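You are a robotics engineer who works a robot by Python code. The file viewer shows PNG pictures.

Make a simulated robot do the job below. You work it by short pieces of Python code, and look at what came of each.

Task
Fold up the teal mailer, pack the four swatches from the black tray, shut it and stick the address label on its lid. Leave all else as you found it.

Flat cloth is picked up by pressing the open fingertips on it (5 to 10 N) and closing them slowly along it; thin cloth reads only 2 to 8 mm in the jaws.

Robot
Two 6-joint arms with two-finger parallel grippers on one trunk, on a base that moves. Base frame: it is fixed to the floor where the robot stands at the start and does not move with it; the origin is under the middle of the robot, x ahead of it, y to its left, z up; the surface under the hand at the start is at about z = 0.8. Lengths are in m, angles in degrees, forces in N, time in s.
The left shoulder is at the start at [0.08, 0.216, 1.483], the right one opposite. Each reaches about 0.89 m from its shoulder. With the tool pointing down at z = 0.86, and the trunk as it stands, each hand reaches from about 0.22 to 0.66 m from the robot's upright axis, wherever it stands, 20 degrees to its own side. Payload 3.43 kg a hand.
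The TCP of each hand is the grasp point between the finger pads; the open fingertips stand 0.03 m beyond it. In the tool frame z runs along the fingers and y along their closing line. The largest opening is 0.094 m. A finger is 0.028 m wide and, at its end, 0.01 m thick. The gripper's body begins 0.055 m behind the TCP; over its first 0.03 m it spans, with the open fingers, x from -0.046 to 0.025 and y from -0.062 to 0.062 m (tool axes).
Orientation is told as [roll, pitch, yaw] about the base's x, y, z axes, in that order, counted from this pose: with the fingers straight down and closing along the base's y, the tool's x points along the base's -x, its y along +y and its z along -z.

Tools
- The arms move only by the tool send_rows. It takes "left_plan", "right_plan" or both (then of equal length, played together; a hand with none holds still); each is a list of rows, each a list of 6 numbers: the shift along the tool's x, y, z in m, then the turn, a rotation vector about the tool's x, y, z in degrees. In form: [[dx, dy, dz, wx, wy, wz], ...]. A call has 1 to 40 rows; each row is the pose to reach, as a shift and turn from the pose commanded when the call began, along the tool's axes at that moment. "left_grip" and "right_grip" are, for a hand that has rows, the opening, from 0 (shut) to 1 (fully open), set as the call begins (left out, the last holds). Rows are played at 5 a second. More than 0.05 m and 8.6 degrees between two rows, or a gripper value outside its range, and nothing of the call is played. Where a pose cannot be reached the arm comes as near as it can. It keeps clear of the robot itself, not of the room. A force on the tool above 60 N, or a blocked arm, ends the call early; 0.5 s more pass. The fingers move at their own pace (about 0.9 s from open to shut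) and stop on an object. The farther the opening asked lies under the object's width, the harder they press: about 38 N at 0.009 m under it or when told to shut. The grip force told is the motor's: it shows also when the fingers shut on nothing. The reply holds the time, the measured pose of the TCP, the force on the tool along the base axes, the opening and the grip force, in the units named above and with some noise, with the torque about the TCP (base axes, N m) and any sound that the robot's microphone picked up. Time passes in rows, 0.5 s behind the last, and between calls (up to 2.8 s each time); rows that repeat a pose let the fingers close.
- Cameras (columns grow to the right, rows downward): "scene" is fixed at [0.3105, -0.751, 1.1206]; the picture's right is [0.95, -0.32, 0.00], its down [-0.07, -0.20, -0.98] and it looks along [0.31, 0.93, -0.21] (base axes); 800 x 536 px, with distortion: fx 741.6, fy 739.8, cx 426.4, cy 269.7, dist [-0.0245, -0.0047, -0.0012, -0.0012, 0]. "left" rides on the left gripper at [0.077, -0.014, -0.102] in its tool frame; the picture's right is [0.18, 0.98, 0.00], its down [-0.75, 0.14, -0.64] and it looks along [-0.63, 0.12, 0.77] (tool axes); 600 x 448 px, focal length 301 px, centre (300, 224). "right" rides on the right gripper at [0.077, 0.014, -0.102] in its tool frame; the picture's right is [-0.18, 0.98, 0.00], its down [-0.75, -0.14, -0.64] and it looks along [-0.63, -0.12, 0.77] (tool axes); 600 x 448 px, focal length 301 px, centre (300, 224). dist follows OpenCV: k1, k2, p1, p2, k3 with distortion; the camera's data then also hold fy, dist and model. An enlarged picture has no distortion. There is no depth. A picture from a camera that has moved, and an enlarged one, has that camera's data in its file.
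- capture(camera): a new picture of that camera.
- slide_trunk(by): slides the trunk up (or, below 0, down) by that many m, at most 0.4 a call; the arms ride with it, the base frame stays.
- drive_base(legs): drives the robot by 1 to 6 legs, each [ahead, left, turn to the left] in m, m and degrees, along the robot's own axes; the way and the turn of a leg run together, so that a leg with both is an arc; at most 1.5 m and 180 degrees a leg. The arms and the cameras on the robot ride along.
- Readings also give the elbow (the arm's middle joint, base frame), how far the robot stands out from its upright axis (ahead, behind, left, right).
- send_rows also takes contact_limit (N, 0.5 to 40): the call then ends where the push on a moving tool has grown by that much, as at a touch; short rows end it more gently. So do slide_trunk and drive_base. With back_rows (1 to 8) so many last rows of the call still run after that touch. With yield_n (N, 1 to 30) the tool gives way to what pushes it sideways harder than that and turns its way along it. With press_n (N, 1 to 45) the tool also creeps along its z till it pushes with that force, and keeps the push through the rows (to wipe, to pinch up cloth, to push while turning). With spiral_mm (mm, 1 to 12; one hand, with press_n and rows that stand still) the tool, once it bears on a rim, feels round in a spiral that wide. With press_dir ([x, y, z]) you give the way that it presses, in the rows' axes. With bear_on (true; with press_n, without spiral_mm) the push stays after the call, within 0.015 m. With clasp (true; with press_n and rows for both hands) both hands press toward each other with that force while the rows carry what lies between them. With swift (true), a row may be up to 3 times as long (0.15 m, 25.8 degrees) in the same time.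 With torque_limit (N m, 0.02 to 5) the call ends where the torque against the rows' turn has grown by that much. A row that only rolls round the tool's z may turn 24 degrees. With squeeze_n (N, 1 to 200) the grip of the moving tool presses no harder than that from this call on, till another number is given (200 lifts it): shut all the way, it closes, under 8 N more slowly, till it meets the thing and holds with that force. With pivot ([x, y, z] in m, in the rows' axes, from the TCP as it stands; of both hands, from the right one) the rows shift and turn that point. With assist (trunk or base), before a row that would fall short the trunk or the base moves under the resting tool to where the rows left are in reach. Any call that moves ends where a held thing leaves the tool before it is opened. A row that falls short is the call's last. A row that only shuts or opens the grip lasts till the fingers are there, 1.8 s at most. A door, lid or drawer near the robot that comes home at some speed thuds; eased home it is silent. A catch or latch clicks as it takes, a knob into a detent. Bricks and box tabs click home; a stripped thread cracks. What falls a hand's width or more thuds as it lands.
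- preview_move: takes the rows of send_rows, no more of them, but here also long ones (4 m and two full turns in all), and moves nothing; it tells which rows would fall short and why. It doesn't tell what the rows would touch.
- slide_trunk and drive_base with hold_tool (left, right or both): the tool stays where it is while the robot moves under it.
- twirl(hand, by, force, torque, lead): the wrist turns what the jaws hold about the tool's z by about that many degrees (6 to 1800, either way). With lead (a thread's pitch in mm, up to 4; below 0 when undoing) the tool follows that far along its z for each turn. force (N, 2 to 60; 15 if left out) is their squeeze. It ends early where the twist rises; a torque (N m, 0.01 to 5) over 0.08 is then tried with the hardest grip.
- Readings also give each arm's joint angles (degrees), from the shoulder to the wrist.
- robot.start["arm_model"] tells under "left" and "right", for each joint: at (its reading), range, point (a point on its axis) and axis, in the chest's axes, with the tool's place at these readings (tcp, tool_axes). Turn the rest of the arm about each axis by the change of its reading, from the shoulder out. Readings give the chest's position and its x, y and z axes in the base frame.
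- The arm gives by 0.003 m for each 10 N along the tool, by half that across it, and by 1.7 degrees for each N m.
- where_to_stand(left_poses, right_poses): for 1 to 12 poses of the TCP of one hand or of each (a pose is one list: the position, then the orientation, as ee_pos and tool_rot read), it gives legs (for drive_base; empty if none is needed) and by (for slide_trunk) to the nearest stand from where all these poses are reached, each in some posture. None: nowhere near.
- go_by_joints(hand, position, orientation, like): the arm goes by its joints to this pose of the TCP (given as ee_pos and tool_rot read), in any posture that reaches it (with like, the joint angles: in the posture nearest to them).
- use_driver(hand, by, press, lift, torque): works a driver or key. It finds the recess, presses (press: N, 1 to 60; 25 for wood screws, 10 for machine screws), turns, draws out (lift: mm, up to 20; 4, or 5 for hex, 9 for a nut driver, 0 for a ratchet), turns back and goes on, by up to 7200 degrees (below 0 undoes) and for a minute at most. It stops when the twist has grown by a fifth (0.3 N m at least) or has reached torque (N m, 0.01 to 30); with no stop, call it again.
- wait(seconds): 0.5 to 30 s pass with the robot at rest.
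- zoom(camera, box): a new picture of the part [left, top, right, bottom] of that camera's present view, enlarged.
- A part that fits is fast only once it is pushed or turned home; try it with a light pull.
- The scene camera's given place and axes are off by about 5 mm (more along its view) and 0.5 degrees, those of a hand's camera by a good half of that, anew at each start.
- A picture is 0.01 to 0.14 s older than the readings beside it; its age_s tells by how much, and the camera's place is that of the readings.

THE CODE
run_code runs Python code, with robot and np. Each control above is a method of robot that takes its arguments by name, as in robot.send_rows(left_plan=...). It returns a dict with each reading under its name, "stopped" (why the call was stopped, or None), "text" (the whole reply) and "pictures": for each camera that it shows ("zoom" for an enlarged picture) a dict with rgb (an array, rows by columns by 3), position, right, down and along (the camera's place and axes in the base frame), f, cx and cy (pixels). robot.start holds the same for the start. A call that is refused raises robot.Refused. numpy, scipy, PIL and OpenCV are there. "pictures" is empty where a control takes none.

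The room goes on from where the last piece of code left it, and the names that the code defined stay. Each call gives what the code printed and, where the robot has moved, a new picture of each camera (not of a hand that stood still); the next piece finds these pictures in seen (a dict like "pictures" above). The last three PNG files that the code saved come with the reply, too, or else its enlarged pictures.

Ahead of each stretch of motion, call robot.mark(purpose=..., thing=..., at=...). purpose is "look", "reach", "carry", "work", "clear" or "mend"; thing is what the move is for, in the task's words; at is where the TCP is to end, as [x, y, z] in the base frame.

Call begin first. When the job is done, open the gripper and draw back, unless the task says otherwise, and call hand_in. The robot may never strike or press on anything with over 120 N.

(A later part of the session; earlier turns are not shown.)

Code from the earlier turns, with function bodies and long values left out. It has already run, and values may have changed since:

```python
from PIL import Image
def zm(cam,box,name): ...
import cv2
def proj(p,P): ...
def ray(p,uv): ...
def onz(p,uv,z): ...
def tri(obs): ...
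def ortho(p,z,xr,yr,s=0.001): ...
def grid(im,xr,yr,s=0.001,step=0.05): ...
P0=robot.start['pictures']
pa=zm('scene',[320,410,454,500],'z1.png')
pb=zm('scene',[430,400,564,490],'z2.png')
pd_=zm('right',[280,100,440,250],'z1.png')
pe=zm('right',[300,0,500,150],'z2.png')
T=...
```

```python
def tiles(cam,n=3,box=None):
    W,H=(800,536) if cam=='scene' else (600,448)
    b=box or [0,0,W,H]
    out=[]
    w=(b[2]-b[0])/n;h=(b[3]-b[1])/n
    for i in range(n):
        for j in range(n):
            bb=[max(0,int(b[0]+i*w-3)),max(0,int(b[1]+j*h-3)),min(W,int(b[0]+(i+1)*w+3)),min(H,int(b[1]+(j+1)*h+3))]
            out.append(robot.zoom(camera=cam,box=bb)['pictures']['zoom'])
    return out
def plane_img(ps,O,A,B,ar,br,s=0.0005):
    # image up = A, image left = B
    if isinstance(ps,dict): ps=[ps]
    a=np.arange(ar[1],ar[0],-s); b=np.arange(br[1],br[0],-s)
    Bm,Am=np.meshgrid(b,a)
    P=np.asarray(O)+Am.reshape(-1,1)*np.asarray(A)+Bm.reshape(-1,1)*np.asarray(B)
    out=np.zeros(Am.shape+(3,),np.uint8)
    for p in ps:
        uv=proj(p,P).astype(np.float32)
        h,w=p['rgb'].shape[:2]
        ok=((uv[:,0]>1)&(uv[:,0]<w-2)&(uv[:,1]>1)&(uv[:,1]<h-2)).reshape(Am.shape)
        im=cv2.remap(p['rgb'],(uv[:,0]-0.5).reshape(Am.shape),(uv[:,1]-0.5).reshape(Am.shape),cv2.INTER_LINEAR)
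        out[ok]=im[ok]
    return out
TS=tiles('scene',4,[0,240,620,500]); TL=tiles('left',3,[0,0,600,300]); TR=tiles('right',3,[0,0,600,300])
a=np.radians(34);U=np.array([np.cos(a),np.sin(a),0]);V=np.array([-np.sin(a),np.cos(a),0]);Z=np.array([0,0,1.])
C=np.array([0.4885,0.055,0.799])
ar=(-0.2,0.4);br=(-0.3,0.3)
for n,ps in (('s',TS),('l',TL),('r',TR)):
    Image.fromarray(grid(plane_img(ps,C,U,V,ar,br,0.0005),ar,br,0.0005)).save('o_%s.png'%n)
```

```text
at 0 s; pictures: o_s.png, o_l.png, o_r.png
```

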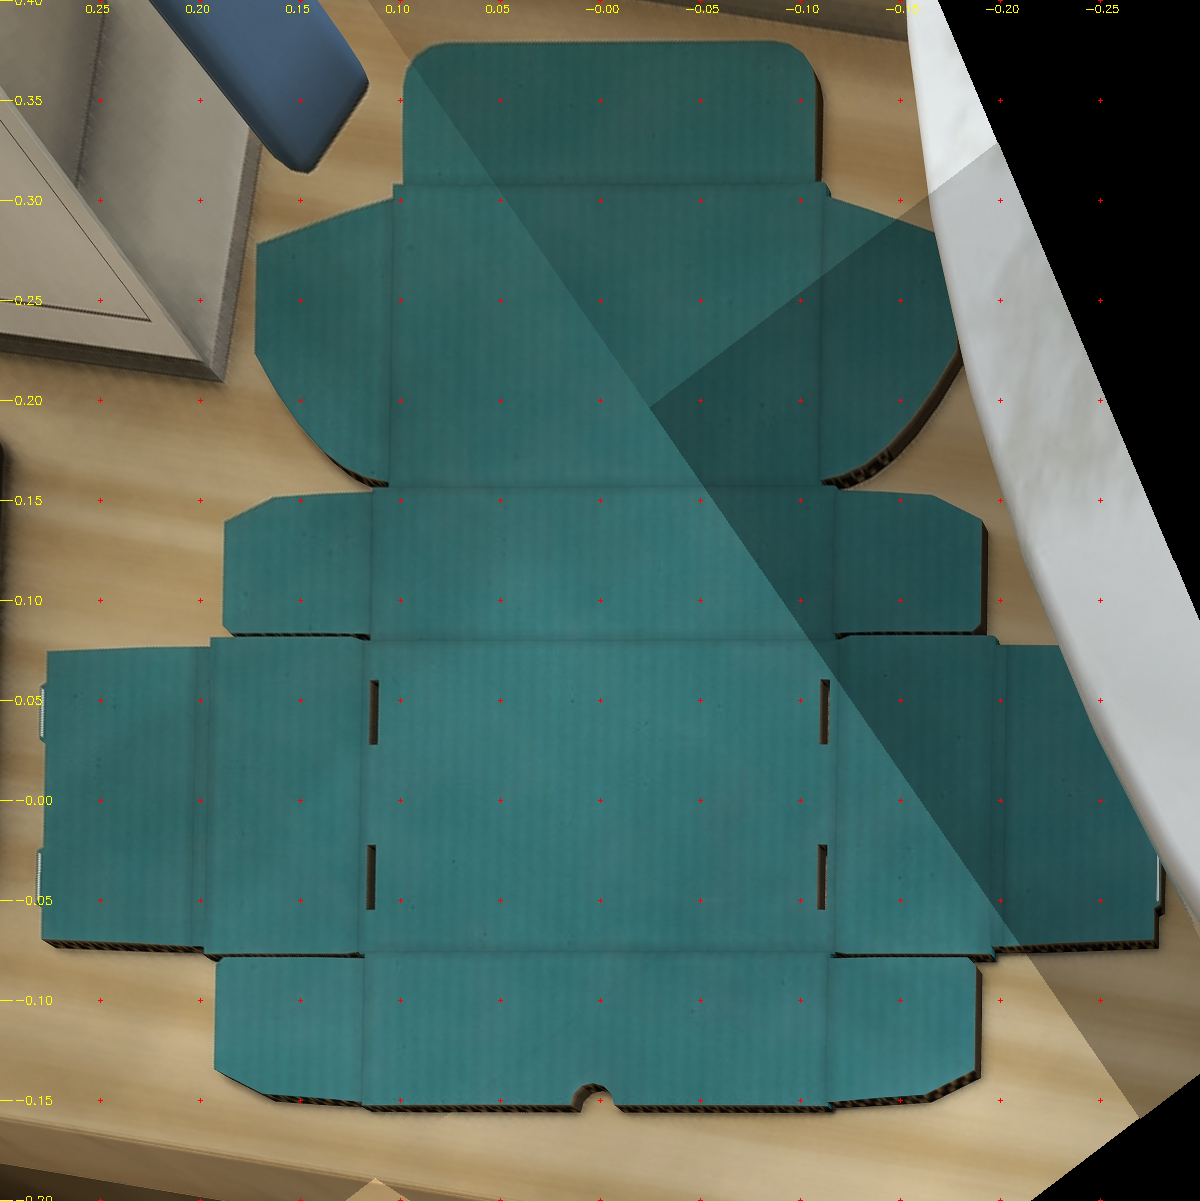

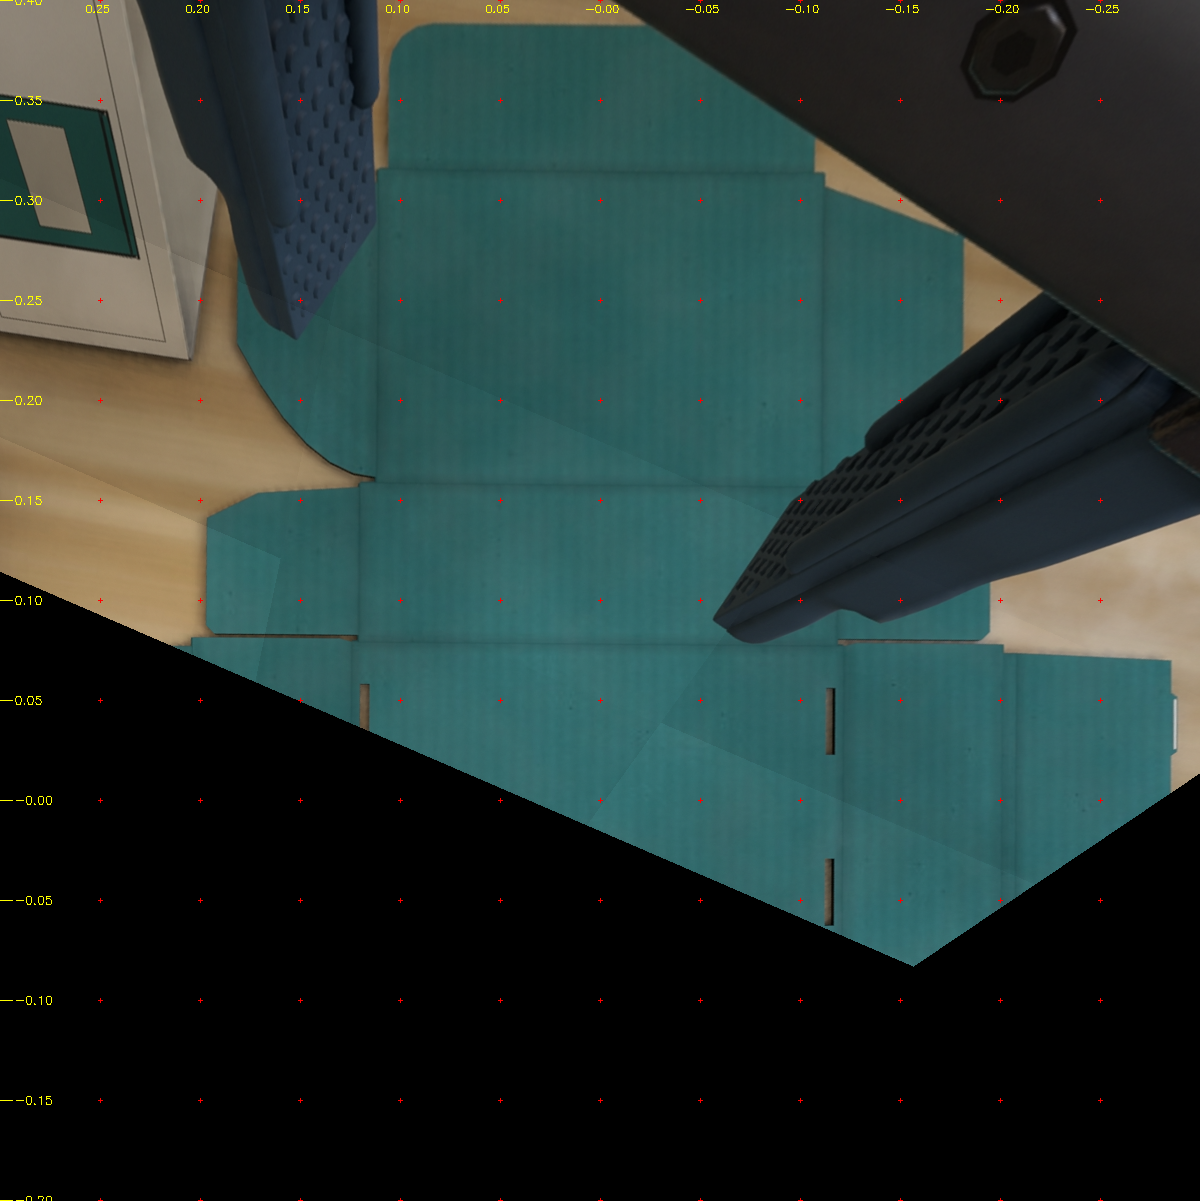

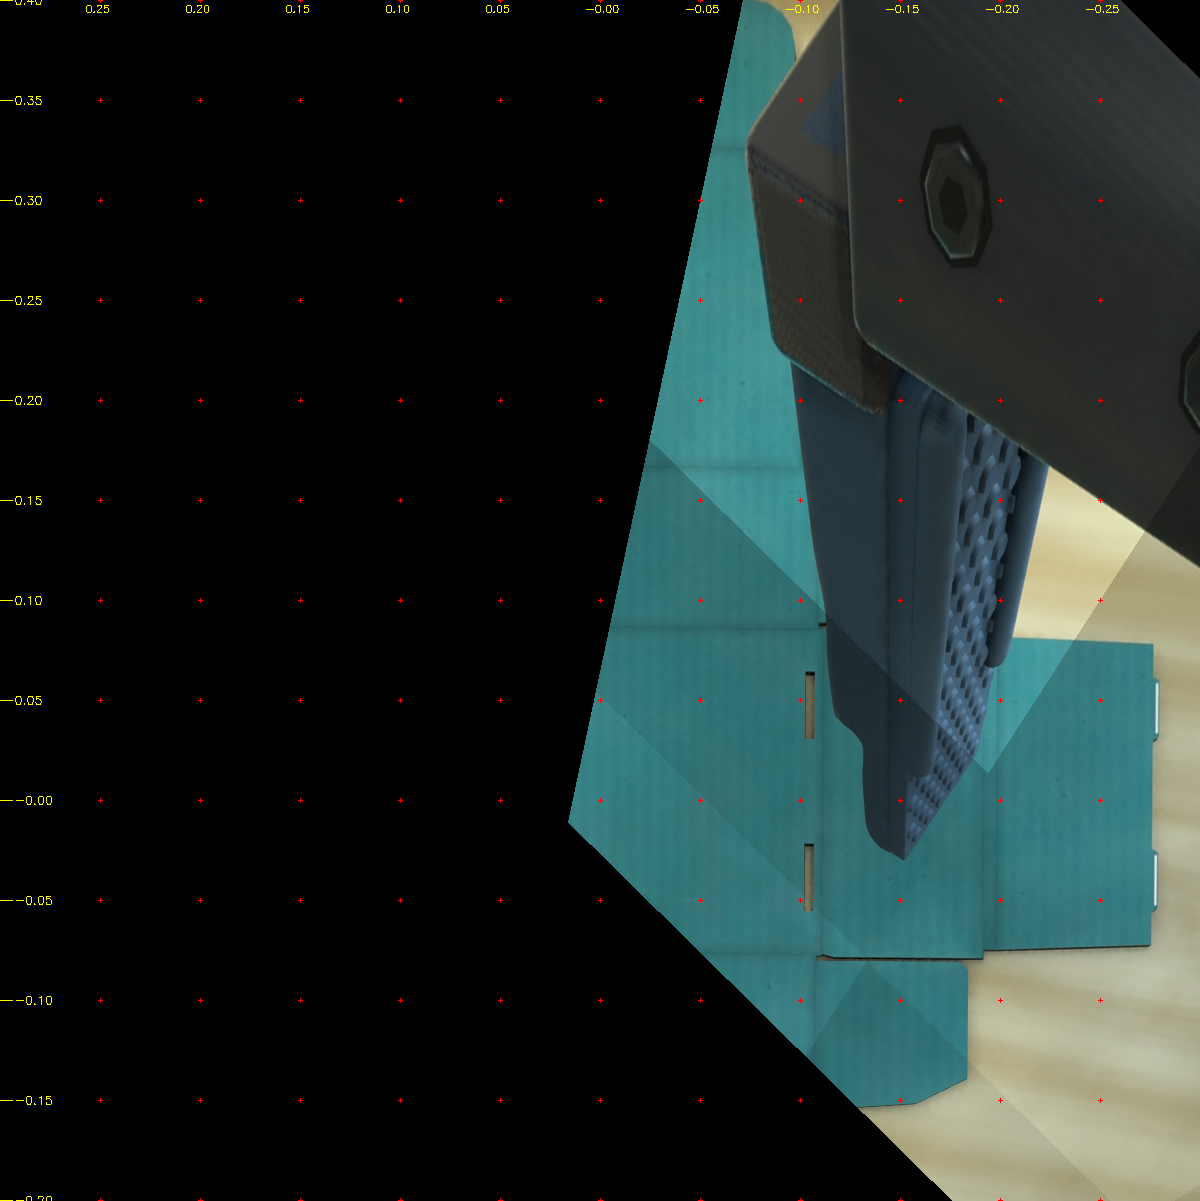

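```python
from scipy.optimize import least_squares
from scipy.spatial.transform import Rotation as Rot
def o2w(c,r): return C+U*(0.4-r*0.0005)+V*(0.3-c*0.0005)
F={'s':{'sRF0':(822.5,845),'sRF1':(822,909),'sRB0':(825,680),'sRB1':(824.5,743),'sLB0':(374.5,680),'eRF0':(976,1076),'eRF1':(927,1097),'iRF':(1154,940),'eLB0':(225,521),'eLB1':(272,498),'lidL':(394,184),'lidR':(823,182),'dL':(255,352)},
'l':{'sRF0':(829.5,859),'sRF1':(829,925),'sRB0':(830.5,688),'sRB1':(830,754),'sLB0':(364.5,684),'eLB0':(207,518),'eLB1':(258,493),'lidL':(378,168),'lidR':(825,173),'dL':(237,343),'iRB':(1171,661)},
'r':{'sRF0':(808.5,844),'sRF1':(808.5,911),'sRB0':(810.5,672),'sRB1':(810,739),'iRB':(1153,645),'iRF':(1151,944),'eRF0':(967,1079),'eRF1':(917,1103)}}
cams={'s':P0['scene'],'l':P0['left'],'r':P0['right']}
names=sorted({k for f in F.values() for k in f})
def res(x):
    z=x[0];out=[]
    pts=x[19:].reshape(-1,2)
    for i,c in enumerate('slr'):
        dp=x[1+6*i:4+6*i];dr=x[4+6*i:7+6*i]
        sg=(0.004,0.005) if c=='s' else (0.002,0.003)
        out+=list(dp/sg[0])+list(dr/sg[1])
        o=cams[c]['position']
        for k,px in F[c].items():
            d=Rot.from_rotvec(dr).apply(o2w(*px)-o); oo=o+dp
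            X=oo+d*(z-oo[2])/d[2]
            out+=list((X[:2]-pts[names.index(k)])/0.0007)
    return np.array(out)
x0=np.r_[0.8,np.zeros(18),np.concatenate([o2w(*next(F[c][k] for c in 'slr' if k in F[c]))[:2] for k in names])]
s=least_squares(res,x0);print(s.cost,s.x[0],s.x[1:19].reshape(3,6))
print(np.sqrt(np.linalg.inv(s.jac.T@s.jac)[0,0]))
for k,p in zip(names,s.x[19:].reshape(-1,2)): print(k,p,(np.r_[p,0]-C)@U,(np.r_[p,0]-C)@V)
# round table
sc=P0['scene'];rc=P0['right']
edge=[(566,535),(553,480),(555,420),(570,375),(600,338),(640,314),(700,292),(790,273)]
for h in (0.95,1.0,1.03):
    E=np.array([onz(sc,e,h)[:2] for e in edge])
    f=least_squares(lambda q:np.linalg.norm(E-q[:2],axis=1)-q[2],[0.6,-0.5,0.2]);print(h,f.x,f.cost, onz(rc,(20,308),h),onz(rc,(60,322),h))
print('pedestal',[onz(rc,e,0.02) for e in [(107,100),(115,135),(135,160),(175,145)]])
print('desk corner',onz(rc,(114,78),0.805),onz(rc,(185,0),0.805),onz(rc,(305,268),0.805),onz(sc,(2,307),0.797),onz(sc,(320,520),0.797),'back',onz(sc,(460,296),0.797),onz(sc,(600,332),0.797))
p=zm('right',[0,60,300,448],'z1.png')
```

```text
6.311901833058152 0.8082774619289738 [[-0.0034  0.0031  0.0022  0.0065 -0.0006  0.0017]
 [ 0.      0.001  -0.0004 -0.0006 -0.0002  0.0004]
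 [ 0.0008 -0.0018 -0.0001 -0.0007  0.0002  0.0002]]
0.002165657587604238
dL [0.5726 0.3287] 0.22278076745686667 0.1799199709276288
eLB0 [0.494  0.2931] 0.13771104161022327 0.19428381462025107
eLB1 [0.5173 0.2796] 0.1494696546803111 0.1700948051567554
eRF0 [ 0.4737 -0.1779] -0.14247133543337304 -0.184790142816912
eRF1 [ 0.451  -0.1639] -0.15345243530330888 -0.16050757659353834
iRB [ 0.6987 -0.1341] 0.06851004670103382 -0.27428321371506376
iRF [ 0.5783 -0.2143] -0.07615023643404507 -0.27344025524983123
lidL [0.6812 0.3189] 0.3073482135755445 0.1110294166824564
lidR [0.8007 0.1383] 0.3053796357825285 -0.10555993986440194
sLB0 [0.4699 0.1846] 0.057047192351318686 0.11786231254247144
sRB0 [ 0.595 -0.004] 0.05524270768020588 -0.10847002475374022
sRB1 [ 0.5683 -0.0218] 0.023222441515753756 -0.10831212596437896
sRF0 [ 0.5258 -0.0499] -0.027741573854398335 -0.10779652595845053
sRF1 [ 0.4991 -0.0678] -0.05991010286052982 -0.1077207229262502
0.95 [ 0.9679 -0.7057  0.5523] 6.452400268780647e-06 [ 0.5877 -0.4654  0.95  ] [ 0.6142 -0.4457  0.95  ]
1.0 [ 0.7752 -0.719   0.3904] 3.2244664502945136e-06 [ 0.5306 -0.3742  1.    ] [ 0.5487 -0.3608  1.    ]
1.03 [ 0.6596 -0.7269  0.2933] 1.8197831620502376e-06 [ 0.4963 -0.3195  1.03  ] [ 0.5094 -0.3098  1.03  ]
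pedestal [array([ 0.6215, -0.9052,  0.02  ]), array([ 0.7434, -0.951 ,  0.02  ]), array([ 0.8534, -0.9321,  0.02  ]), array([ 0.8228, -0.7461,  0.02  ])]
desk corner [ 0.4501 -0.3619  0.805 ] [ 0.4074 -0.2719  0.805 ] [ 0.7426 -0.2322  0.805 ] [0.0212 0.5951 0.797 ] [ 0.4014 -0.2164  0.797 ] back [0.7698 0.4231 0.797 ] [0.8878 0.1571 0.797 ]
at 0 s; pictures: z1.png
```

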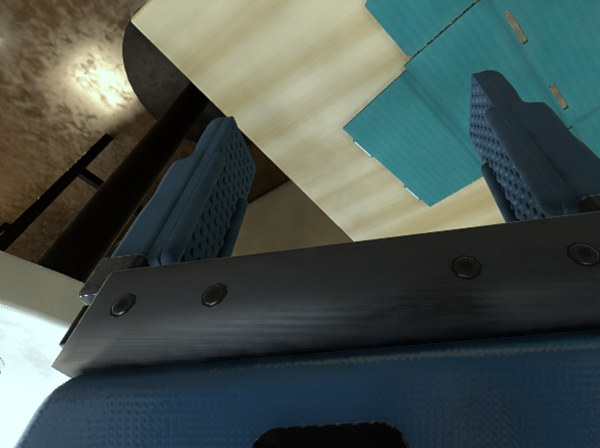

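```python
R0=np.diag([-1.,1,-1])
def rpy2R(rpy): return Rot.from_euler('xyz',rpy,degrees=True).as_matrix()@R0
def R2rpy(R): return Rot.from_matrix(R@R0.T).as_euler('xyz',degrees=True)
def rv(axis,deg): return Rot.from_rotvec(np.asarray(axis,float)*np.radians(deg)).as_matrix()
def setbox(c,deg):
    global C,U,V,YAW
    YAW=deg;a=np.radians(deg);U=np.array([np.cos(a),np.sin(a),0]);V=np.array([-np.sin(a),np.cos(a),0]);C=np.array(c,float)
setbox(np.r_[(C-0.0022*U+0.0035*V)[:2],0.805],33.8)
def B(u,v,h): return C+u*U+v*V+h*Z
def toB(p): d=np.asarray(p)-C; return np.array([d@U,d@V,d[2]])
def ori(fwd=0,left=0,yaw=0):
    # fwd: fingers point forward (hand leans to the robot); left: fingers point left; yaw: about own axis first
    return rv(U,left)@rv(V,-fwd)@rv(Z,YAW+yaw)@R0
def pose6(p,R): return [float(x) for x in np.r_[p,R2rpy(R)]]
print(C)
for uu in (0.13,0.3,0.4,0.5):
    r=robot.where_to_stand(left_poses=[pose6(B(uu,0.2,0.04),ori()),pose6(B(-0.03,0.04,0.04),ori(25))],right_poses=[pose6(B(uu,-0.15,0.04),ori()),pose6(B(0,-0.24,0.04),ori()),pose6(B(-0.12,-0.05,0.04),ori(0,0,90))])
    print(uu,r['text'])
```

```text
[0.4847 0.0567 0.805 ]
0.13 legs: [[0.15, 0.0, 0.0], [0.0, 0.0, 15.0]]
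by: -0.1
0.3 legs: None
by: None
0.4 legs: None
by: None
0.5 legs: None
by: None
at 0 s; pictures: scene
```

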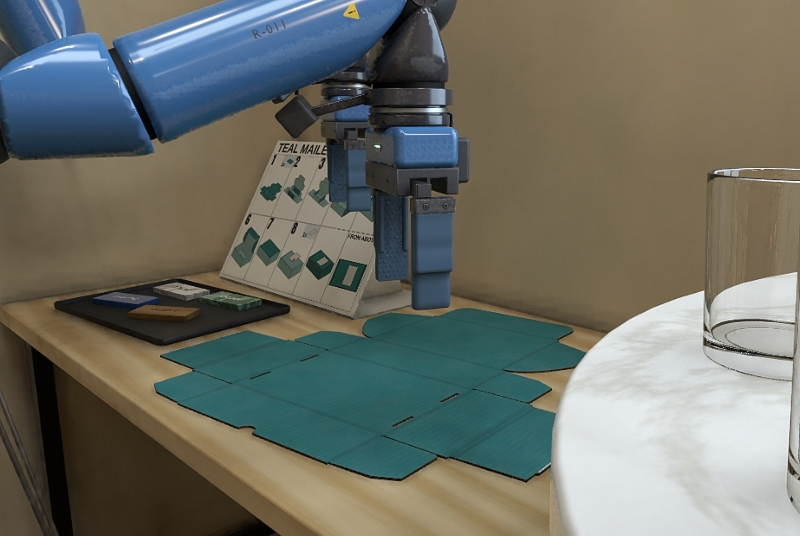

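```python
AM=robot.start['arm_model']
def fk(hand,q):
    m=AM[hand];R=np.eye(3);t=np.zeros(3);pts=[]
    for i in range(7):
        ax=np.array(m['axis'][i]);pt=np.array(m['point'][i])
        pts.append(R@pt+t)
        if np.linalg.norm(ax)<0.5: continue
        Ri=rv(ax/np.linalg.norm(ax),q[i]-m['at'][i])
        t=t+R@(pt-Ri@pt);R=R@Ri
    return R@np.array(m['tcp'])+t,R@np.array(m['tool_axes']).T,pts
def ik(hand,p,R,stand,q0=None):
    # stand: x,y,heading,chest z
    Rc=rv(Z,stand[2]);pc=np.array([stand[0],stand[1],stand[3]])
    pl=Rc.T@(p-pc);Rl=Rc.T@R
    m=AM[hand];idx=[0,1,3,4,5,6]
    lo=np.array([m['range'][i][0] for i in idx]);hi=np.array([m['range'][i][1] for i in idx])
    q0=np.array(m['at'] if q0 is None else q0,float)
    def f(x):
        q=np.zeros(7);q[idx]=x;a,b,_=fk(hand,q)
        return np.r_[(a-pl)*1000,Rot.from_matrix(b@Rl.T).as_rotvec()*200]
    s=least_squares(f,np.clip(q0[idx],lo+.1,hi-.1),bounds=(lo,hi))
    q=np.zeros(7);q[idx]=s.x
    _,_,pts=fk(hand,q)
    return q,np.linalg.norm(s.fun),Rc@pts[3]+pc
def stand_at(u,v,z=1.4824,dh=0):
    p=B(u,v,0);return (p[0],p[1],YAW+dh,z)
tests=[('left',B(-0.04,0.04,0.035),ori(25)),('right',B(0.115,-0.15,0.037),ori(0,8)),('right',B(0.135,-0.1155,0.05),ori(-10)),('right',B(0.01,-0.1155,0.04),ori(40)),
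('right',B(-0.115,-0.06,0.037),ori(8,0,90)),('right',B(-0.115,-0.06,0.037),ori(8,0,-90)),('right',B(0,-0.24,0.037),ori(0,8)),('right',B(0,-0.1,0.17),ori(0,8)),('left',B(0,0.24,0.037),ori(0,-8)),('left',B(0,0.1,0.17),ori(0,-8)),('left',B(0.17,0.54,0.04),ori()),('left',B(0.08,0.,0.3),ori(30)),('right',B(0.08,0.,0.3),ori(30))]
for st in (stand_at(-0.40,0.06),stand_at(-0.38,0.06,1.50),stand_at(-0.38,0.06,1.44)):
    print(st)
    for h,p,R in tests:
        q,e,el=ik(h,p,R,st);print(h,toB(p),q.round(0),round(e,1),el.round(2))
for pp in ([0.62,-0.32,0.86],[0.85,-0.1,0.86],[0.8,0.1,0.86]):
    r=robot.where_to_stand(right_poses=[pp+[0,0,0]]);print(pp,r['text'])
    r=robot.where_to_stand(left_poses=[pp+[0,0,0]]);print(pp,r['text'])
```

```text
(np.float64(0.11894741753848165), np.float64(-0.1159877709273552), 33.8, 1.4824)
left [-0.04   0.04   0.035] [-51.  -6.   0.  86. -21. -65.  57.] 0.0 [0.06 0.11 1.12]
right [ 0.115 -0.15   0.037] [  3.  15.   0.  63.   8. -79.  -5.] 0.0 [ 0.42 -0.18  1.14]
right [ 0.135  -0.1155  0.05  ] [ -5.  27.   0.  48.   1. -85.   5.] 0.0 [ 0.46 -0.13  1.18]
right [ 0.01   -0.1155  0.04  ] [-11. -20.   0.  93. -13. -34.  20.] 0.0 [ 0.24 -0.32  1.13]
right [-0.115 -0.06   0.037] [-28. -23.   0. 103.  -4. -73. -61.] 0.0 [ 0.26 -0.34  1.13]
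right [-0.115 -0.06   0.037] [-28. -23.   0. 103.  -4. -73. 119.] 0.0 [ 0.26 -0.34  1.13]
right [-0.    -0.24   0.037] [ 19.  -1.   0.  84.   8. -86. -20.] 0.0 [ 0.33 -0.24  1.12]
right [ 0.   -0.1   0.17] [  -5.   -5.    0.  112.    8. -107.    7.] 0.0 [ 0.31 -0.25  1.12]
left [0.    0.24  0.037] [ -1.  -4.   0.  88.   8. -83.   0.] 0.0 [0.07 0.11 1.12]
left [0.   0.1  0.17] [ -25.    0.    0.  107.    7. -104.   27.] 0.0 [0.1  0.11 1.12]
left [0.17 0.54 0.04] [ 28.  46.   0.  12.  -0. -55. -28.] 16.7 [0.2  0.36 1.26]
left [0.08 0.   0.3 ] [ -43.   13.    0.  110.  -20. -100.   35.] 0.0 [0.18 0.09 1.14]
right [0.08 0.   0.3 ] [-28.   3.   0. 123. -14. -99.  22.] 0.0 [ 0.33 -0.2   1.12]
(np.float64(0.13556710692396823), np.float64(-0.1048618586173491), 33.8, 1.5)
left [-0.04   0.04   0.035] [-54.  -7.   0.  83. -22. -63.  62.] 0.0 [0.07 0.12 1.14]
right [ 0.115 -0.15   0.037] [  3.  13.   0.  64.   8. -77.  -5.] 0.0 [ 0.42 -0.18  1.15]
right [ 0.135  -0.1155  0.05  ] [ -5.  24.   0.  50.   1. -83.   5.] 0.0 [ 0.46 -0.13  1.18]
right [ 0.01   -0.1155  0.04  ] [-13. -22.   0.  91. -16. -31.  24.] 0.0 [ 0.25 -0.31  1.15]
right [-0.115 -0.06   0.037] [-31. -24.   0. 101.  -4. -70. -57.] 0.0 [ 0.27 -0.35  1.16]
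right [-0.115 -0.06   0.037] [-31. -25.   0. 101.  -4. -70. 123.] 0.0 [ 0.27 -0.35  1.16]
right [-0.    -0.24   0.037] [ 21.  -4.   0.  84.   8. -83. -22.] 0.0 [ 0.34 -0.24  1.14]
right [ 0.   -0.1   0.17] [  -5.   -8.    0.  112.    8. -103.    7.] 0.0 [ 0.31 -0.25  1.14]
left [0.    0.24  0.037] [ -1.  -7.   0.  87.   8. -80.  -0.] 0.0 [0.08 0.12 1.14]
left [0.   0.1  0.17] [ -26.   -3.    0.  107.    7. -101.   28.] 0.0 [0.1  0.12 1.14]
left [0.17 0.54 0.04] [ 29.  44.   0.  12.  -0. -54. -29.] 14.8 [0.21 0.37 1.26]
left [0.08 0.   0.3 ] [-45.  10.   0. 111. -21. -98.  38.] 0.0 [0.18 0.1  1.15]
right [0.08 0.   0.3 ] [-29.  -1.   0. 124. -14. -97.  24.] 0.0 [ 0.34 -0.21  1.14]
(np.float64(0.13556710692396823), np.float64(-0.1048618586173491), 33.8, 1.44)
left [-0.04   0.04   0.035] [-54.  -9.   0.  97. -21. -73.  57.] 0.0 [0.06 0.13 1.08]
right [ 0.115 -0.15   0.037] [  3.  10.   0.  79.   8. -89.  -3.] 0.0 [ 0.41 -0.19  1.09]
right [ 0.135  -0.1155  0.05  ] [ -5.  20.   0.  67.   1. -97.   5.] 0.0 [ 0.44 -0.14  1.11]
right [ 0.01   -0.1155  0.04  ] [-13. -25.   0. 105. -12. -41.  19.] 0.0 [ 0.24 -0.33  1.1 ]
right [-0.115 -0.06   0.037] [-31. -27.   0. 114.  -4. -80. -58.] 0.0 [ 0.27 -0.36  1.1 ]
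right [-0.115 -0.06   0.037] [-31. -27.   0. 114.  -4. -80. 122.] 0.0 [ 0.27 -0.36  1.1 ]
right [-0.    -0.24   0.037] [ 21.  -5.   0.  97.   8. -94. -20.] 0.0 [ 0.32 -0.24  1.08]
right [ 0.   -0.1   0.17] [  -5.   -6.    0.  121.    9. -114.    9.] 0.0 [ 0.32 -0.24  1.08]
left [0.    0.24  0.037] [ -1.  -9.   0. 100.   8. -91.   1.] 0.0 [0.07 0.11 1.08]
left [0.   0.1  0.17] [ -26.   -1.    0.  116.    8. -111.   29.] 0.0 [0.11 0.12 1.08]
left [0.17 0.54 0.04] [ 29.  36.   0.  39.  -0. -75. -29.] 0.0 [0.19 0.34 1.17]
left [0.08 0.   0.3 ] [ -45.   15.    0.  117.  -22. -108.   34.] 0.0 [0.21 0.09 1.1 ]
right [0.08 0.   0.3 ] [ -29.    5.    0.  130.  -15. -108.   21.] 0.0 [ 0.35 -0.18  1.08]
[0.62, -0.32, 0.86] legs: [[0.075, 0.0, 0.0]]
by: -0.2
[0.62, -0.32, 0.86] legs: [[0.15, -0.225, 0.0]]
by: -0.2
[0.85, -0.1, 0.86] legs: [[0.15, 0.0, 0.0], [0.0, 0.0, 30.0]]
by: -0.2
[0.85, -0.1, 0.86] legs: [[0.15, -0.075, 0.0], [0.0, 0.0, -60.0]]
by: -0.2
[0.8, 0.1, 0.86] legs: [[0.075, 0.075, 0.0], [0.0, 0.0, 60.0]]
by: -0.2
[0.8, 0.1, 0.86] legs: [[0.15, -0.15, 0.0], [0.0, 0.0, -30.0]]
by: -0.2
at 0 s; pictures: scene
```

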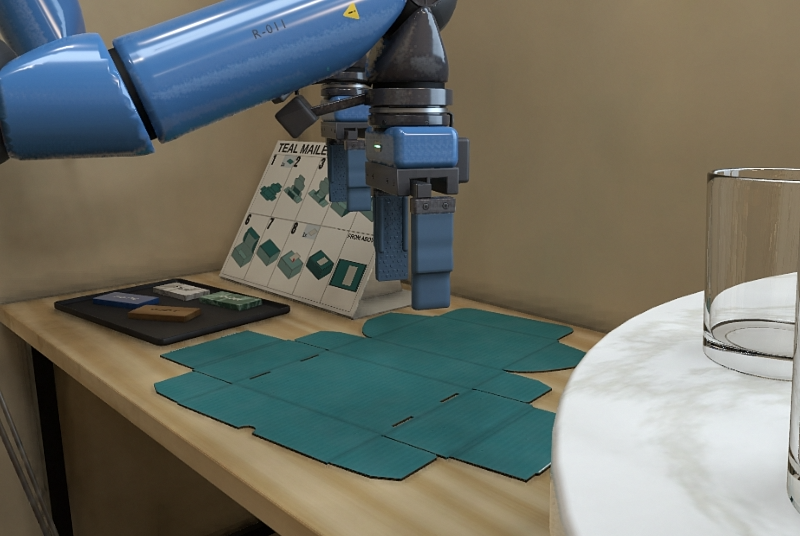

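```python
st=stand_at(-0.385,0.05)
d=np.array([st[0]-0.0027,st[1]+0.0009,0]);th=YAW+0.2
leg=rv(Z,-th/2+0.2)@d/np.sinc(np.radians(th/2)/np.pi)
print(st,leg)
robot.mark(purpose='reach',thing='teal mailer',at=[float(x) for x in B(0.10,-0.143,0.2)])
S=robot.drive_base(legs=[[float(leg[0]),float(leg[1]),float(th)]])
print(S['text'])
```

```text
(np.float64(0.13697514073259967), np.float64(-0.11595318138759389), 33.8, 1.4824) [ 0.0967 -0.1512  0.    ]
time_s: 2.2
left_ee_pos: [0.473, 0.3008, 1.0349]
left_tool_rot: [0.0, -0.2, 33.9]
left_force: [-0.3, 0.6, -0.2]
left_wrist_torque: [-0.01, -0.01, 0.01]
left_gripper_width: 0.0938
left_grasp_force: 0.1
left_joint angles: [-7.7, 15.7, 0.0, 98.5, 0.0, -114.2, 7.7]
left_elbow: [0.1981, 0.1671, 1.1484]
right_ee_pos: [0.6409, -0.008, 1.0061]
right_tool_rot: [0.0, 0.0, 33.7]
right_force: [-0.2, -0.3, 0.3]
right_wrist_torque: [-0.01, 0.01, 0.0]
right_gripper_width: 0.0939
right_grasp_force: 0.0
right_joint angles: [-3.2, 9.3, 0.0, 101.8, 0.0, -111.1, 3.2]
right_elbow: [0.3926, -0.1956, 1.1325]
trunk travel left (down, up): [-0.814, 0.026]
robot x, y, heading: [0.1354, -0.1124, 34.0]
stands out: [0.56, 0.399, 0.383, 0.37]
chest position: [0.1303, -0.1159, 1.482]
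chest axes: [[0.8314, 0.5557, 0.0009], [-0.5557, 0.8314, -0.0006], [-0.0011, 0.0, 1.0]]
at 2 s; pictures: scene, right, left
```

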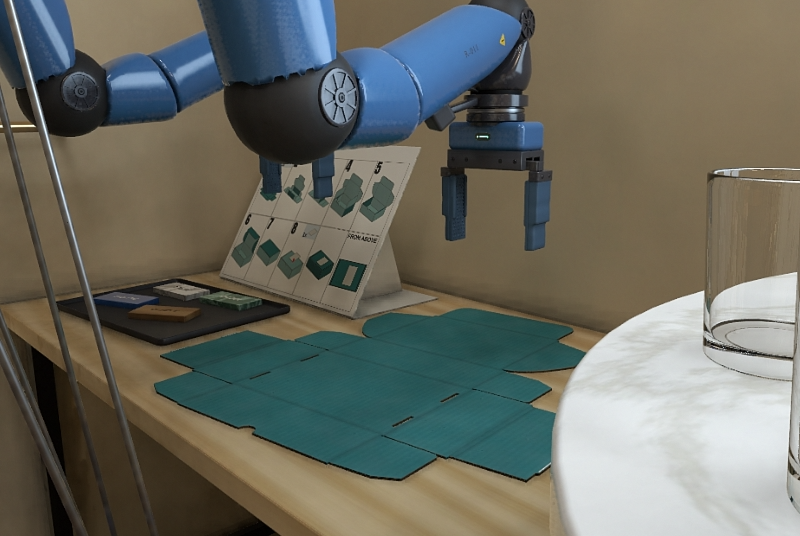

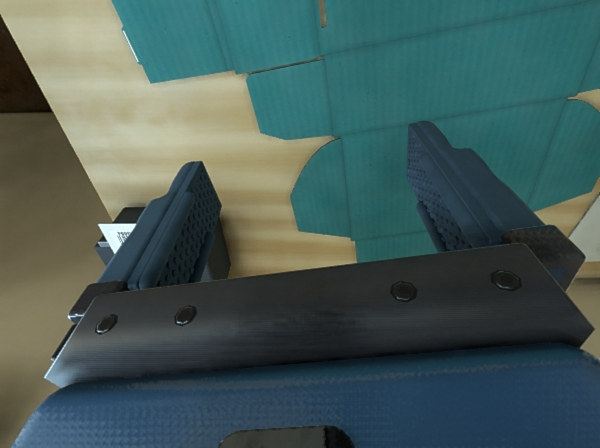

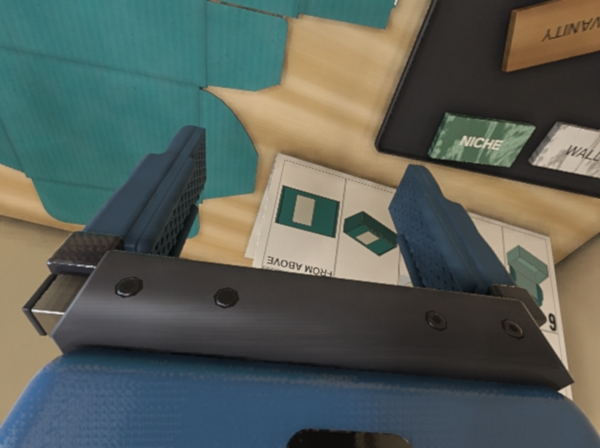

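```python
P1=dict(seen)
p=zm('scene',[300,150,420,240],'z1.png')
pp1=zm('right',[70,170,260,310],'z2.png')
p=zm('left',[250,140,420,280],'z3.png')
print(pp1['position'],seen['right']['position'])
TL1=tiles('left',3,[0,0,600,300]); TR1=tiles('right',3,[0,0,600,300])
print(TL1[0]['position'],seen['left']['position'])
```

```text
[ 0.5696 -0.0392  1.107 ] [ 0.5696 -0.0392  1.107 ]
[0.4156 0.2437 1.1375] [0.4156 0.2437 1.1375]
at 2 s; pictures: z1.png, z2.png, z3.png
```

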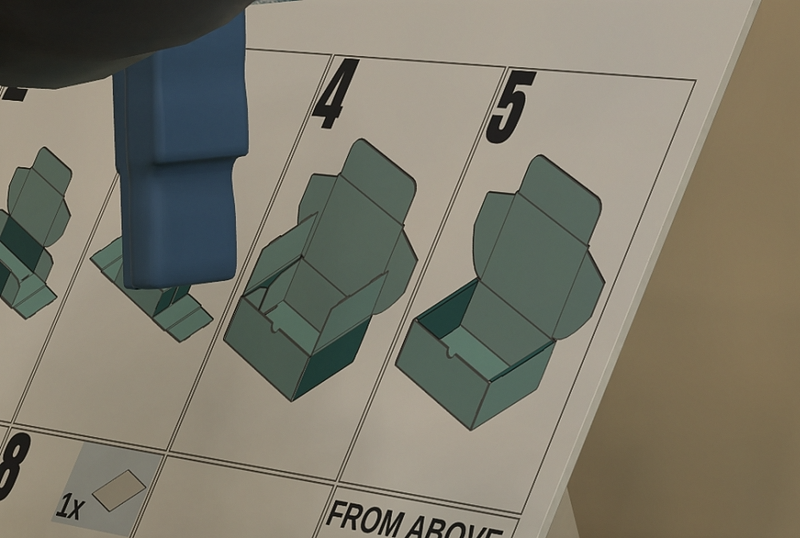

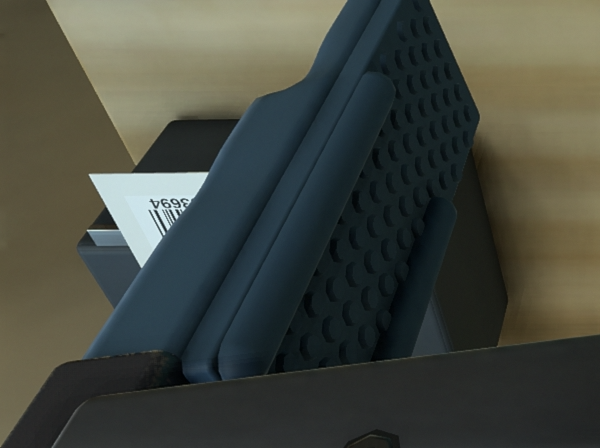

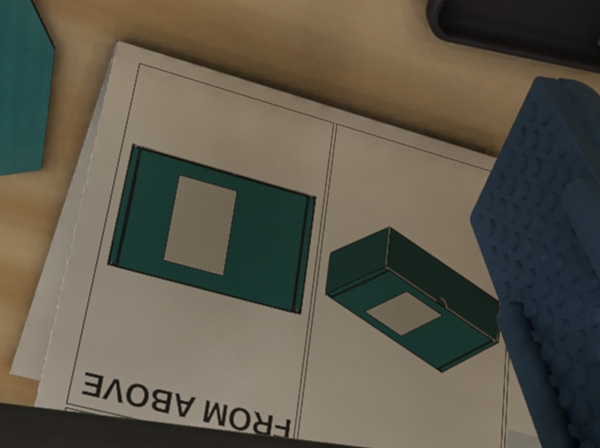

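```python
ar=(-0.1,0.5);br=(-0.35,0.25)
Image.fromarray(grid(plane_img(TR1,C+0.003*Z,U,V,ar,br,0.0005),ar,br,0.0005)).save('o_r.png')
br=(-0.05,0.55)
Image.fromarray(grid(plane_img(TL1,C+0.003*Z,U,V,ar,br,0.0005),ar,br,0.0005)).save('o_l.png')
```

```text
at 2 s; pictures: o_r.png, o_l.png
```

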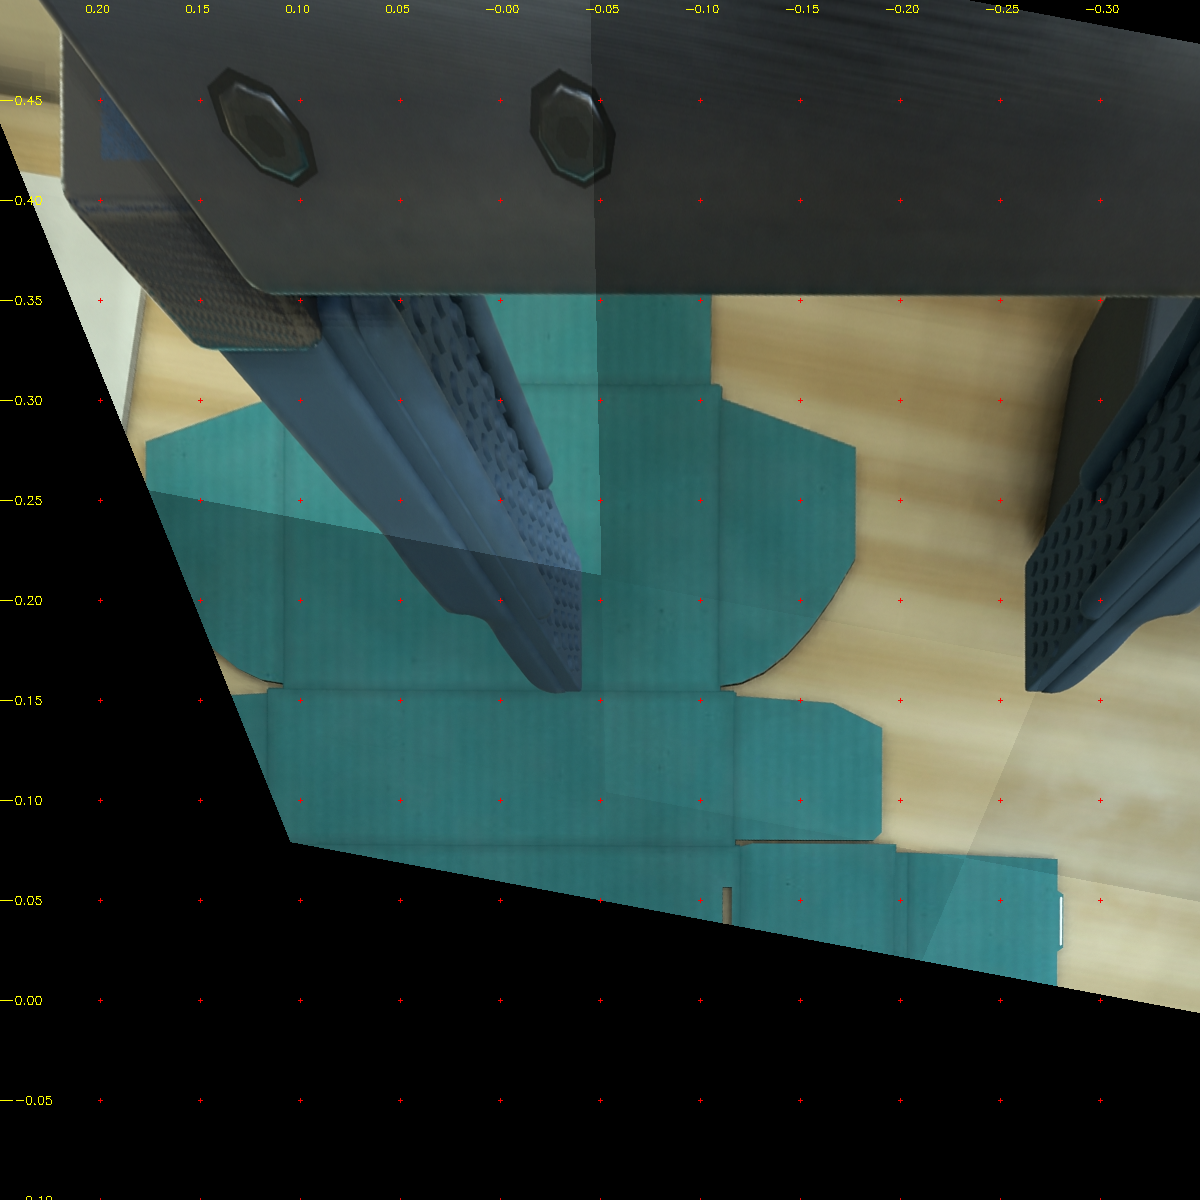

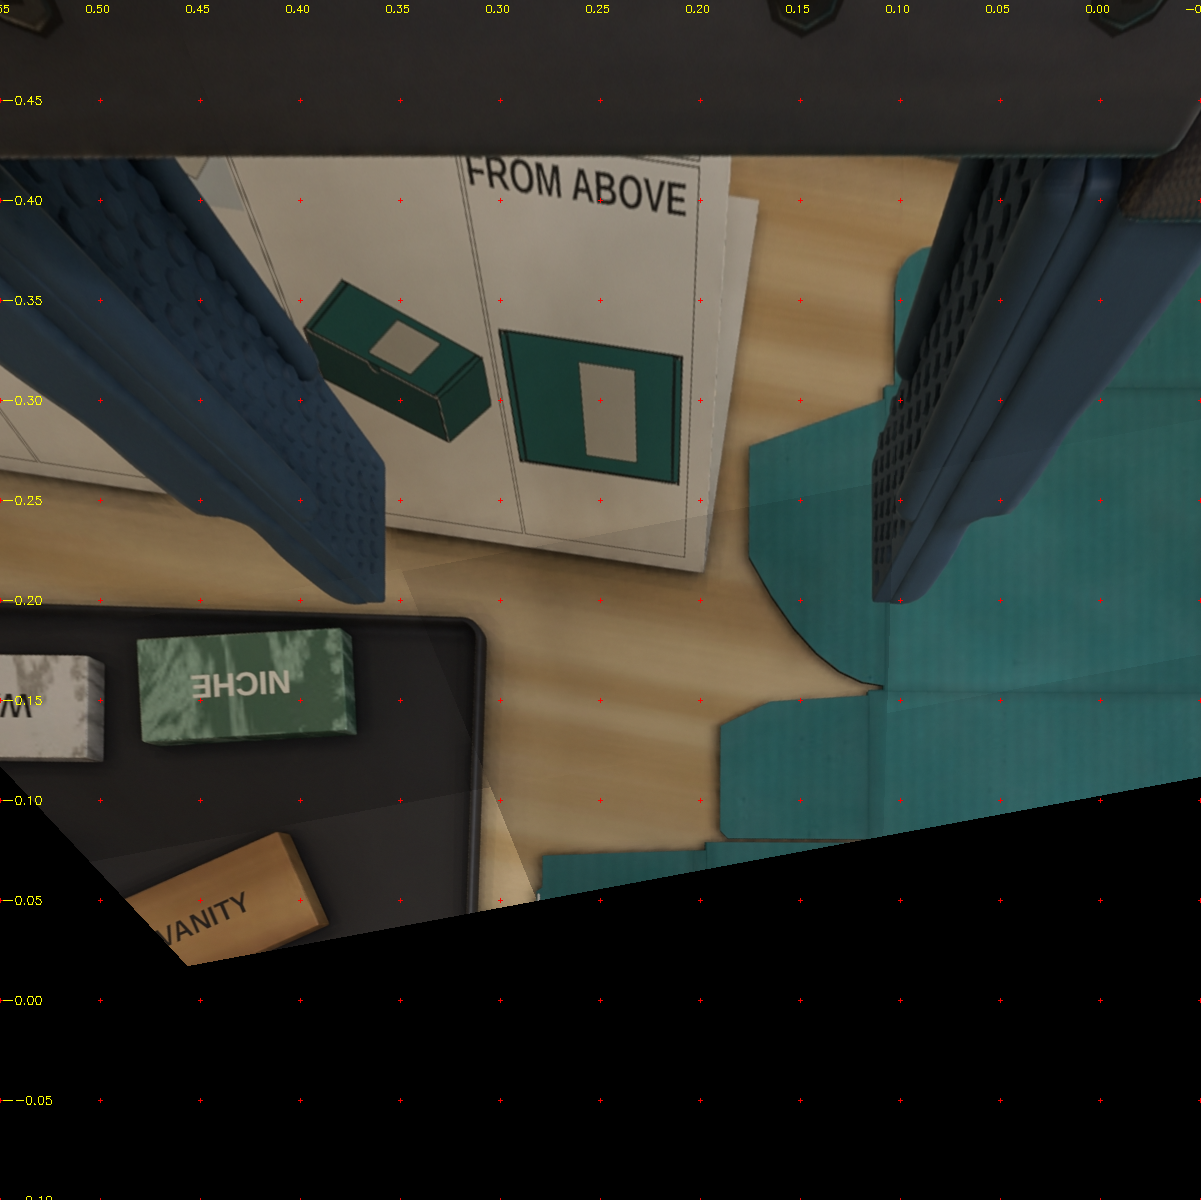

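```python
setbox(C-0.0007*V,33.75)
from scipy.spatial.transform import Slerp
from scipy.interpolate import CubicSpline, PchipInterpolator
def meas(S,h): return np.array(S[h+'_ee_pos'],float),rpy2R(S[h+'_tool_rot'])
CMD={h:meas(S,h) for h in ('left','right')}
def rows_of(h,poses):
    p0,Rs=CMD[h]
    return [[float(x) for x in np.r_[Rs.T@(p-p0),np.degrees(Rot.from_matrix(Rs.T@R).as_rotvec())]] for p,R in poses]
def path(start,wps,n,ease=True,ts=None):
    P=[start]+list(wps)
    pts=np.array([p for p,R in P]);Rs=Rot.from_matrix(np.array([R for p,R in P]))
    if ts is None:
        d=np.maximum(np.linalg.norm(np.diff(pts,axis=0),axis=1)/0.05,np.degrees((Rs[1:]*Rs[:-1].inv()).magnitude())/8.6)+1e-6
        ts=np.r_[0,np.cumsum(d)]
    ts=np.array(ts,float)/ts[-1]
    t=np.arange(1,n+1)/n
    if ease: t=0.5*t+0.5*(0.5-0.5*np.cos(np.pi*t))
    t=np.clip(t,0,1)
    pp=PchipInterpolator(ts,pts)(t);rr=Slerp(ts,Rs)(t).as_matrix()
    return list(zip(pp,rr))
def steps(start,poses):
    P=[start]+list(poses)
    return (max(np.linalg.norm(a[0]-b[0]) for a,b in zip(P,P[1:])),max(np.degrees(Rot.from_matrix(a[1].T@b[1]).magnitude()) for a,b in zip(P,P[1:])))
def auto(wl=None,wr=None,vmax=0.045,wmax=8.2,nmin=2):
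    for n in range(nmin,41):
        out={};ok=True
        for h,w in (('left',wl),('right',wr)):
            if w is None: continue
            out[h]=path(CMD[h],w,n);s=steps(CMD[h],out[h]);ok&=s[0]<=vmax and s[1]<=wmax
        if ok: return out
    raise Exception('too long')
def show(S,hands=('left','right')):
    for h in hands:
        p,R=meas(S,h);f=np.array(S[h+'_force']);t=np.array(S[h+'_wrist_torque'])
        print(h,'tcp',toB(p),'cmd',toB(CMD[h][0]),'dR %.1f'%np.degrees(Rot.from_matrix(R.T@CMD[h][1]).magnitude()),'F',np.array([f@U,f@V,f[2]]).round(1),'T',np.array([t@U,t@V,t[2]]).round(2),'w',S[h+'_gripper_width'],'g',S[h+'_grasp_force'])
    known=('time_s','left_','right_','trunk travel','robot x','stands out','chest')
    print('t',S['time_s'],'stopped:',S['stopped'],[l for l in S['text'].split('\n') if not l.startswith(known) or 'mean' in l])
def go(plans,gl=None,gr=None,quiet=False,**kw):
    global S
    a={h+'_plan':rows_of(h,p) for h,p in plans.items()}
    if gl is not None: a['left_grip']=float(min(1,gl/0.094))
    if gr is not None: a['right_grip']=float(min(1,gr/0.094))
    S=robot.send_rows(**a,**kw)
    for h,p in plans.items():
        if S['stopped'] or any(k in kw for k in ('press_n','yield_n')) or np.linalg.norm(meas(S,h)[0]-p[-1][0])>0.012: CMD[h]=meas(S,h)
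        else: CMD[h]=p[-1]
    if not quiet: show(S,list(plans))
    return S
def prev(plans):
    r=robot.preview_move(**{h+'_plan':rows_of(h,p) for h,p in plans.items()});print(r['text'])
def mark(purpose,thing,p): robot.mark(purpose=purpose,thing=thing,at=[float(x) for x in p])
def at_tool(pt,R,off): return (np.asarray(pt)-R@np.asarray(off,float),R)
for i in range(3):
    r=robot.capture(camera='right');print(r.get('right_ee_pos'),r['pictures']['right']['position'],r['text'][:80])
RL=ori();RF=ori(8,0,90)
WL=[(B(0.03,0.08,0.10),RL),(B(0.005,0.055,0.045),RL)]
WR=[at_tool(B(-0.15,-0.085,0.09),ori(8,0,75),[0,0.045,0.03]),at_tool(B(-0.160,-0.08,0.02),RF,[0,0.045,0.03])]
pl=auto(WL,WR);print(len(pl['left']));prev(pl)
```

```text
None [ 0.5696 -0.0392  1.107 ] taken
None [ 0.5696 -0.0392  1.107 ] taken
None [ 0.5696 -0.0392  1.107 ] taken
15
every row is in reach
at 2 s; pictures: scene
```

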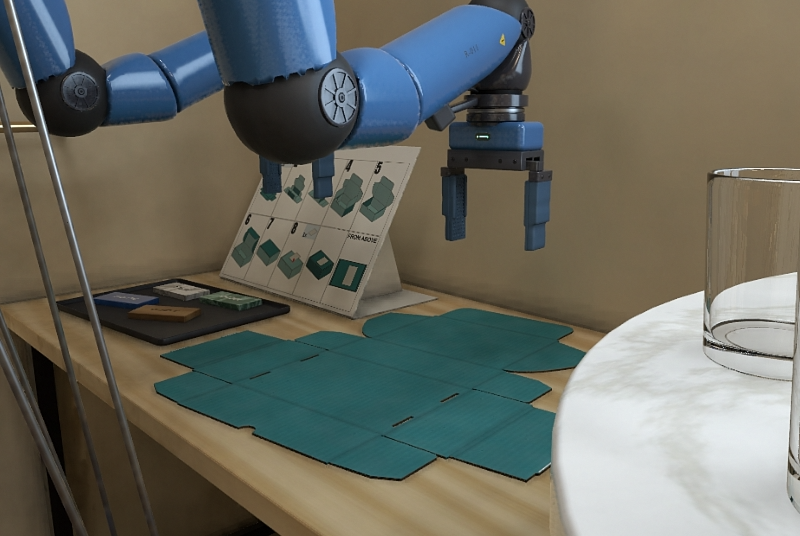

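```python
mark('reach','teal mailer: base and front wall',WR[-1][0])
go(pl,gl=0.07,gr=0.09)
```

```text
left tcp [0.0022 0.0541 0.0462] cmd [0.005 0.055 0.045] dR 0.1 F [ 0.2  0.5 -0.4] T [0.02 0.02 0.03] w 0.07 g 0.1
right tcp [-0.1175 -0.08    0.0553] cmd [-0.1196 -0.08    0.056 ] dR 0.1 F [-0.7  0.2 -0.4] T [-0.01  0.03 -0.02] w 0.09 g 0.0
t 5.6 stopped: None ["left joints allow a turn about the tool's z of: [200.0, -130.0]", "right joints allow a turn about the tool's z of: [230.0, -110.0]"]
at 6 s; pictures: scene, right, left
```

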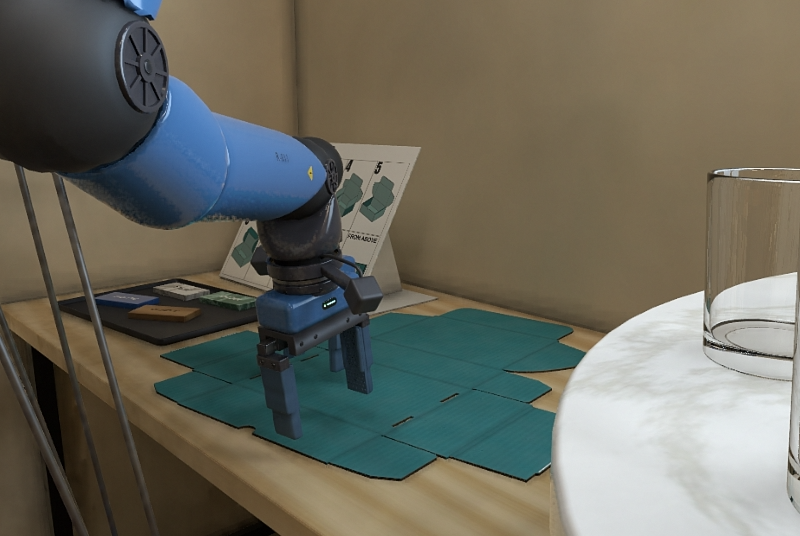

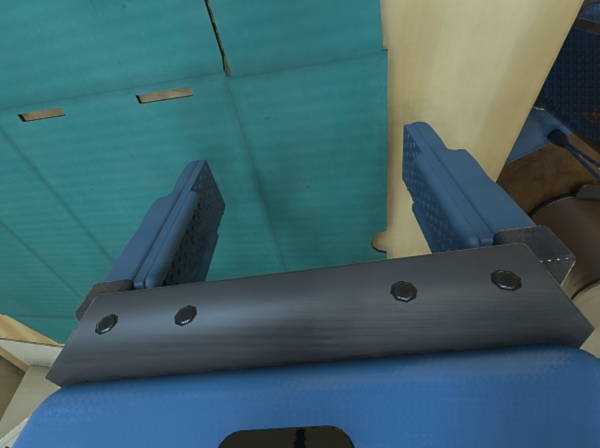

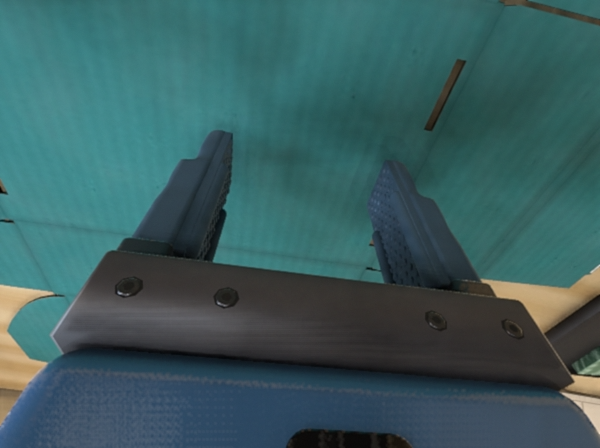

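```python
MOUNT={'left':np.array([0.077,-0.014,-0.102]),'right':np.array([0.077,0.014,-0.102])}
def camtcp(h,p=None):
    p=p or S['pictures'][h];R=meas(S,h)[1]
    return p['position']-R@MOUNT[h]
print([toB(camtcp(h)) for h in ('left','right')])
mark('work','hold the teal mailer down',B(0.003,0.054,0.033))
go({'left':[CMD['left']]*7},press_n=18,bear_on=True)
print(toB(camtcp('left')))
pr=robot.capture(camera='right')['pictures']['right']
ar=(-0.22,0.05);br=(-0.2,0.1)
Image.fromarray(grid(plane_img(pr,C+0.003*Z,U,V,ar,br,0.0003),ar,br,0.0003,0.02)).save('o_r.png')
```

```text
Traceback (most recent call last):
  File "code17", line 6, in <module>
    print([toB(camtcp(h)) for h in ('left','right')])
               ~~~~~~^^^
  File "code17", line 4, in camtcp
    p=p or S['pictures'][h];R=meas(S,h)[1]
           ~~~~~~~~~~~~~^^^
KeyError: 'left'
at 6 s; pictures: none, as the robot has not moved
```

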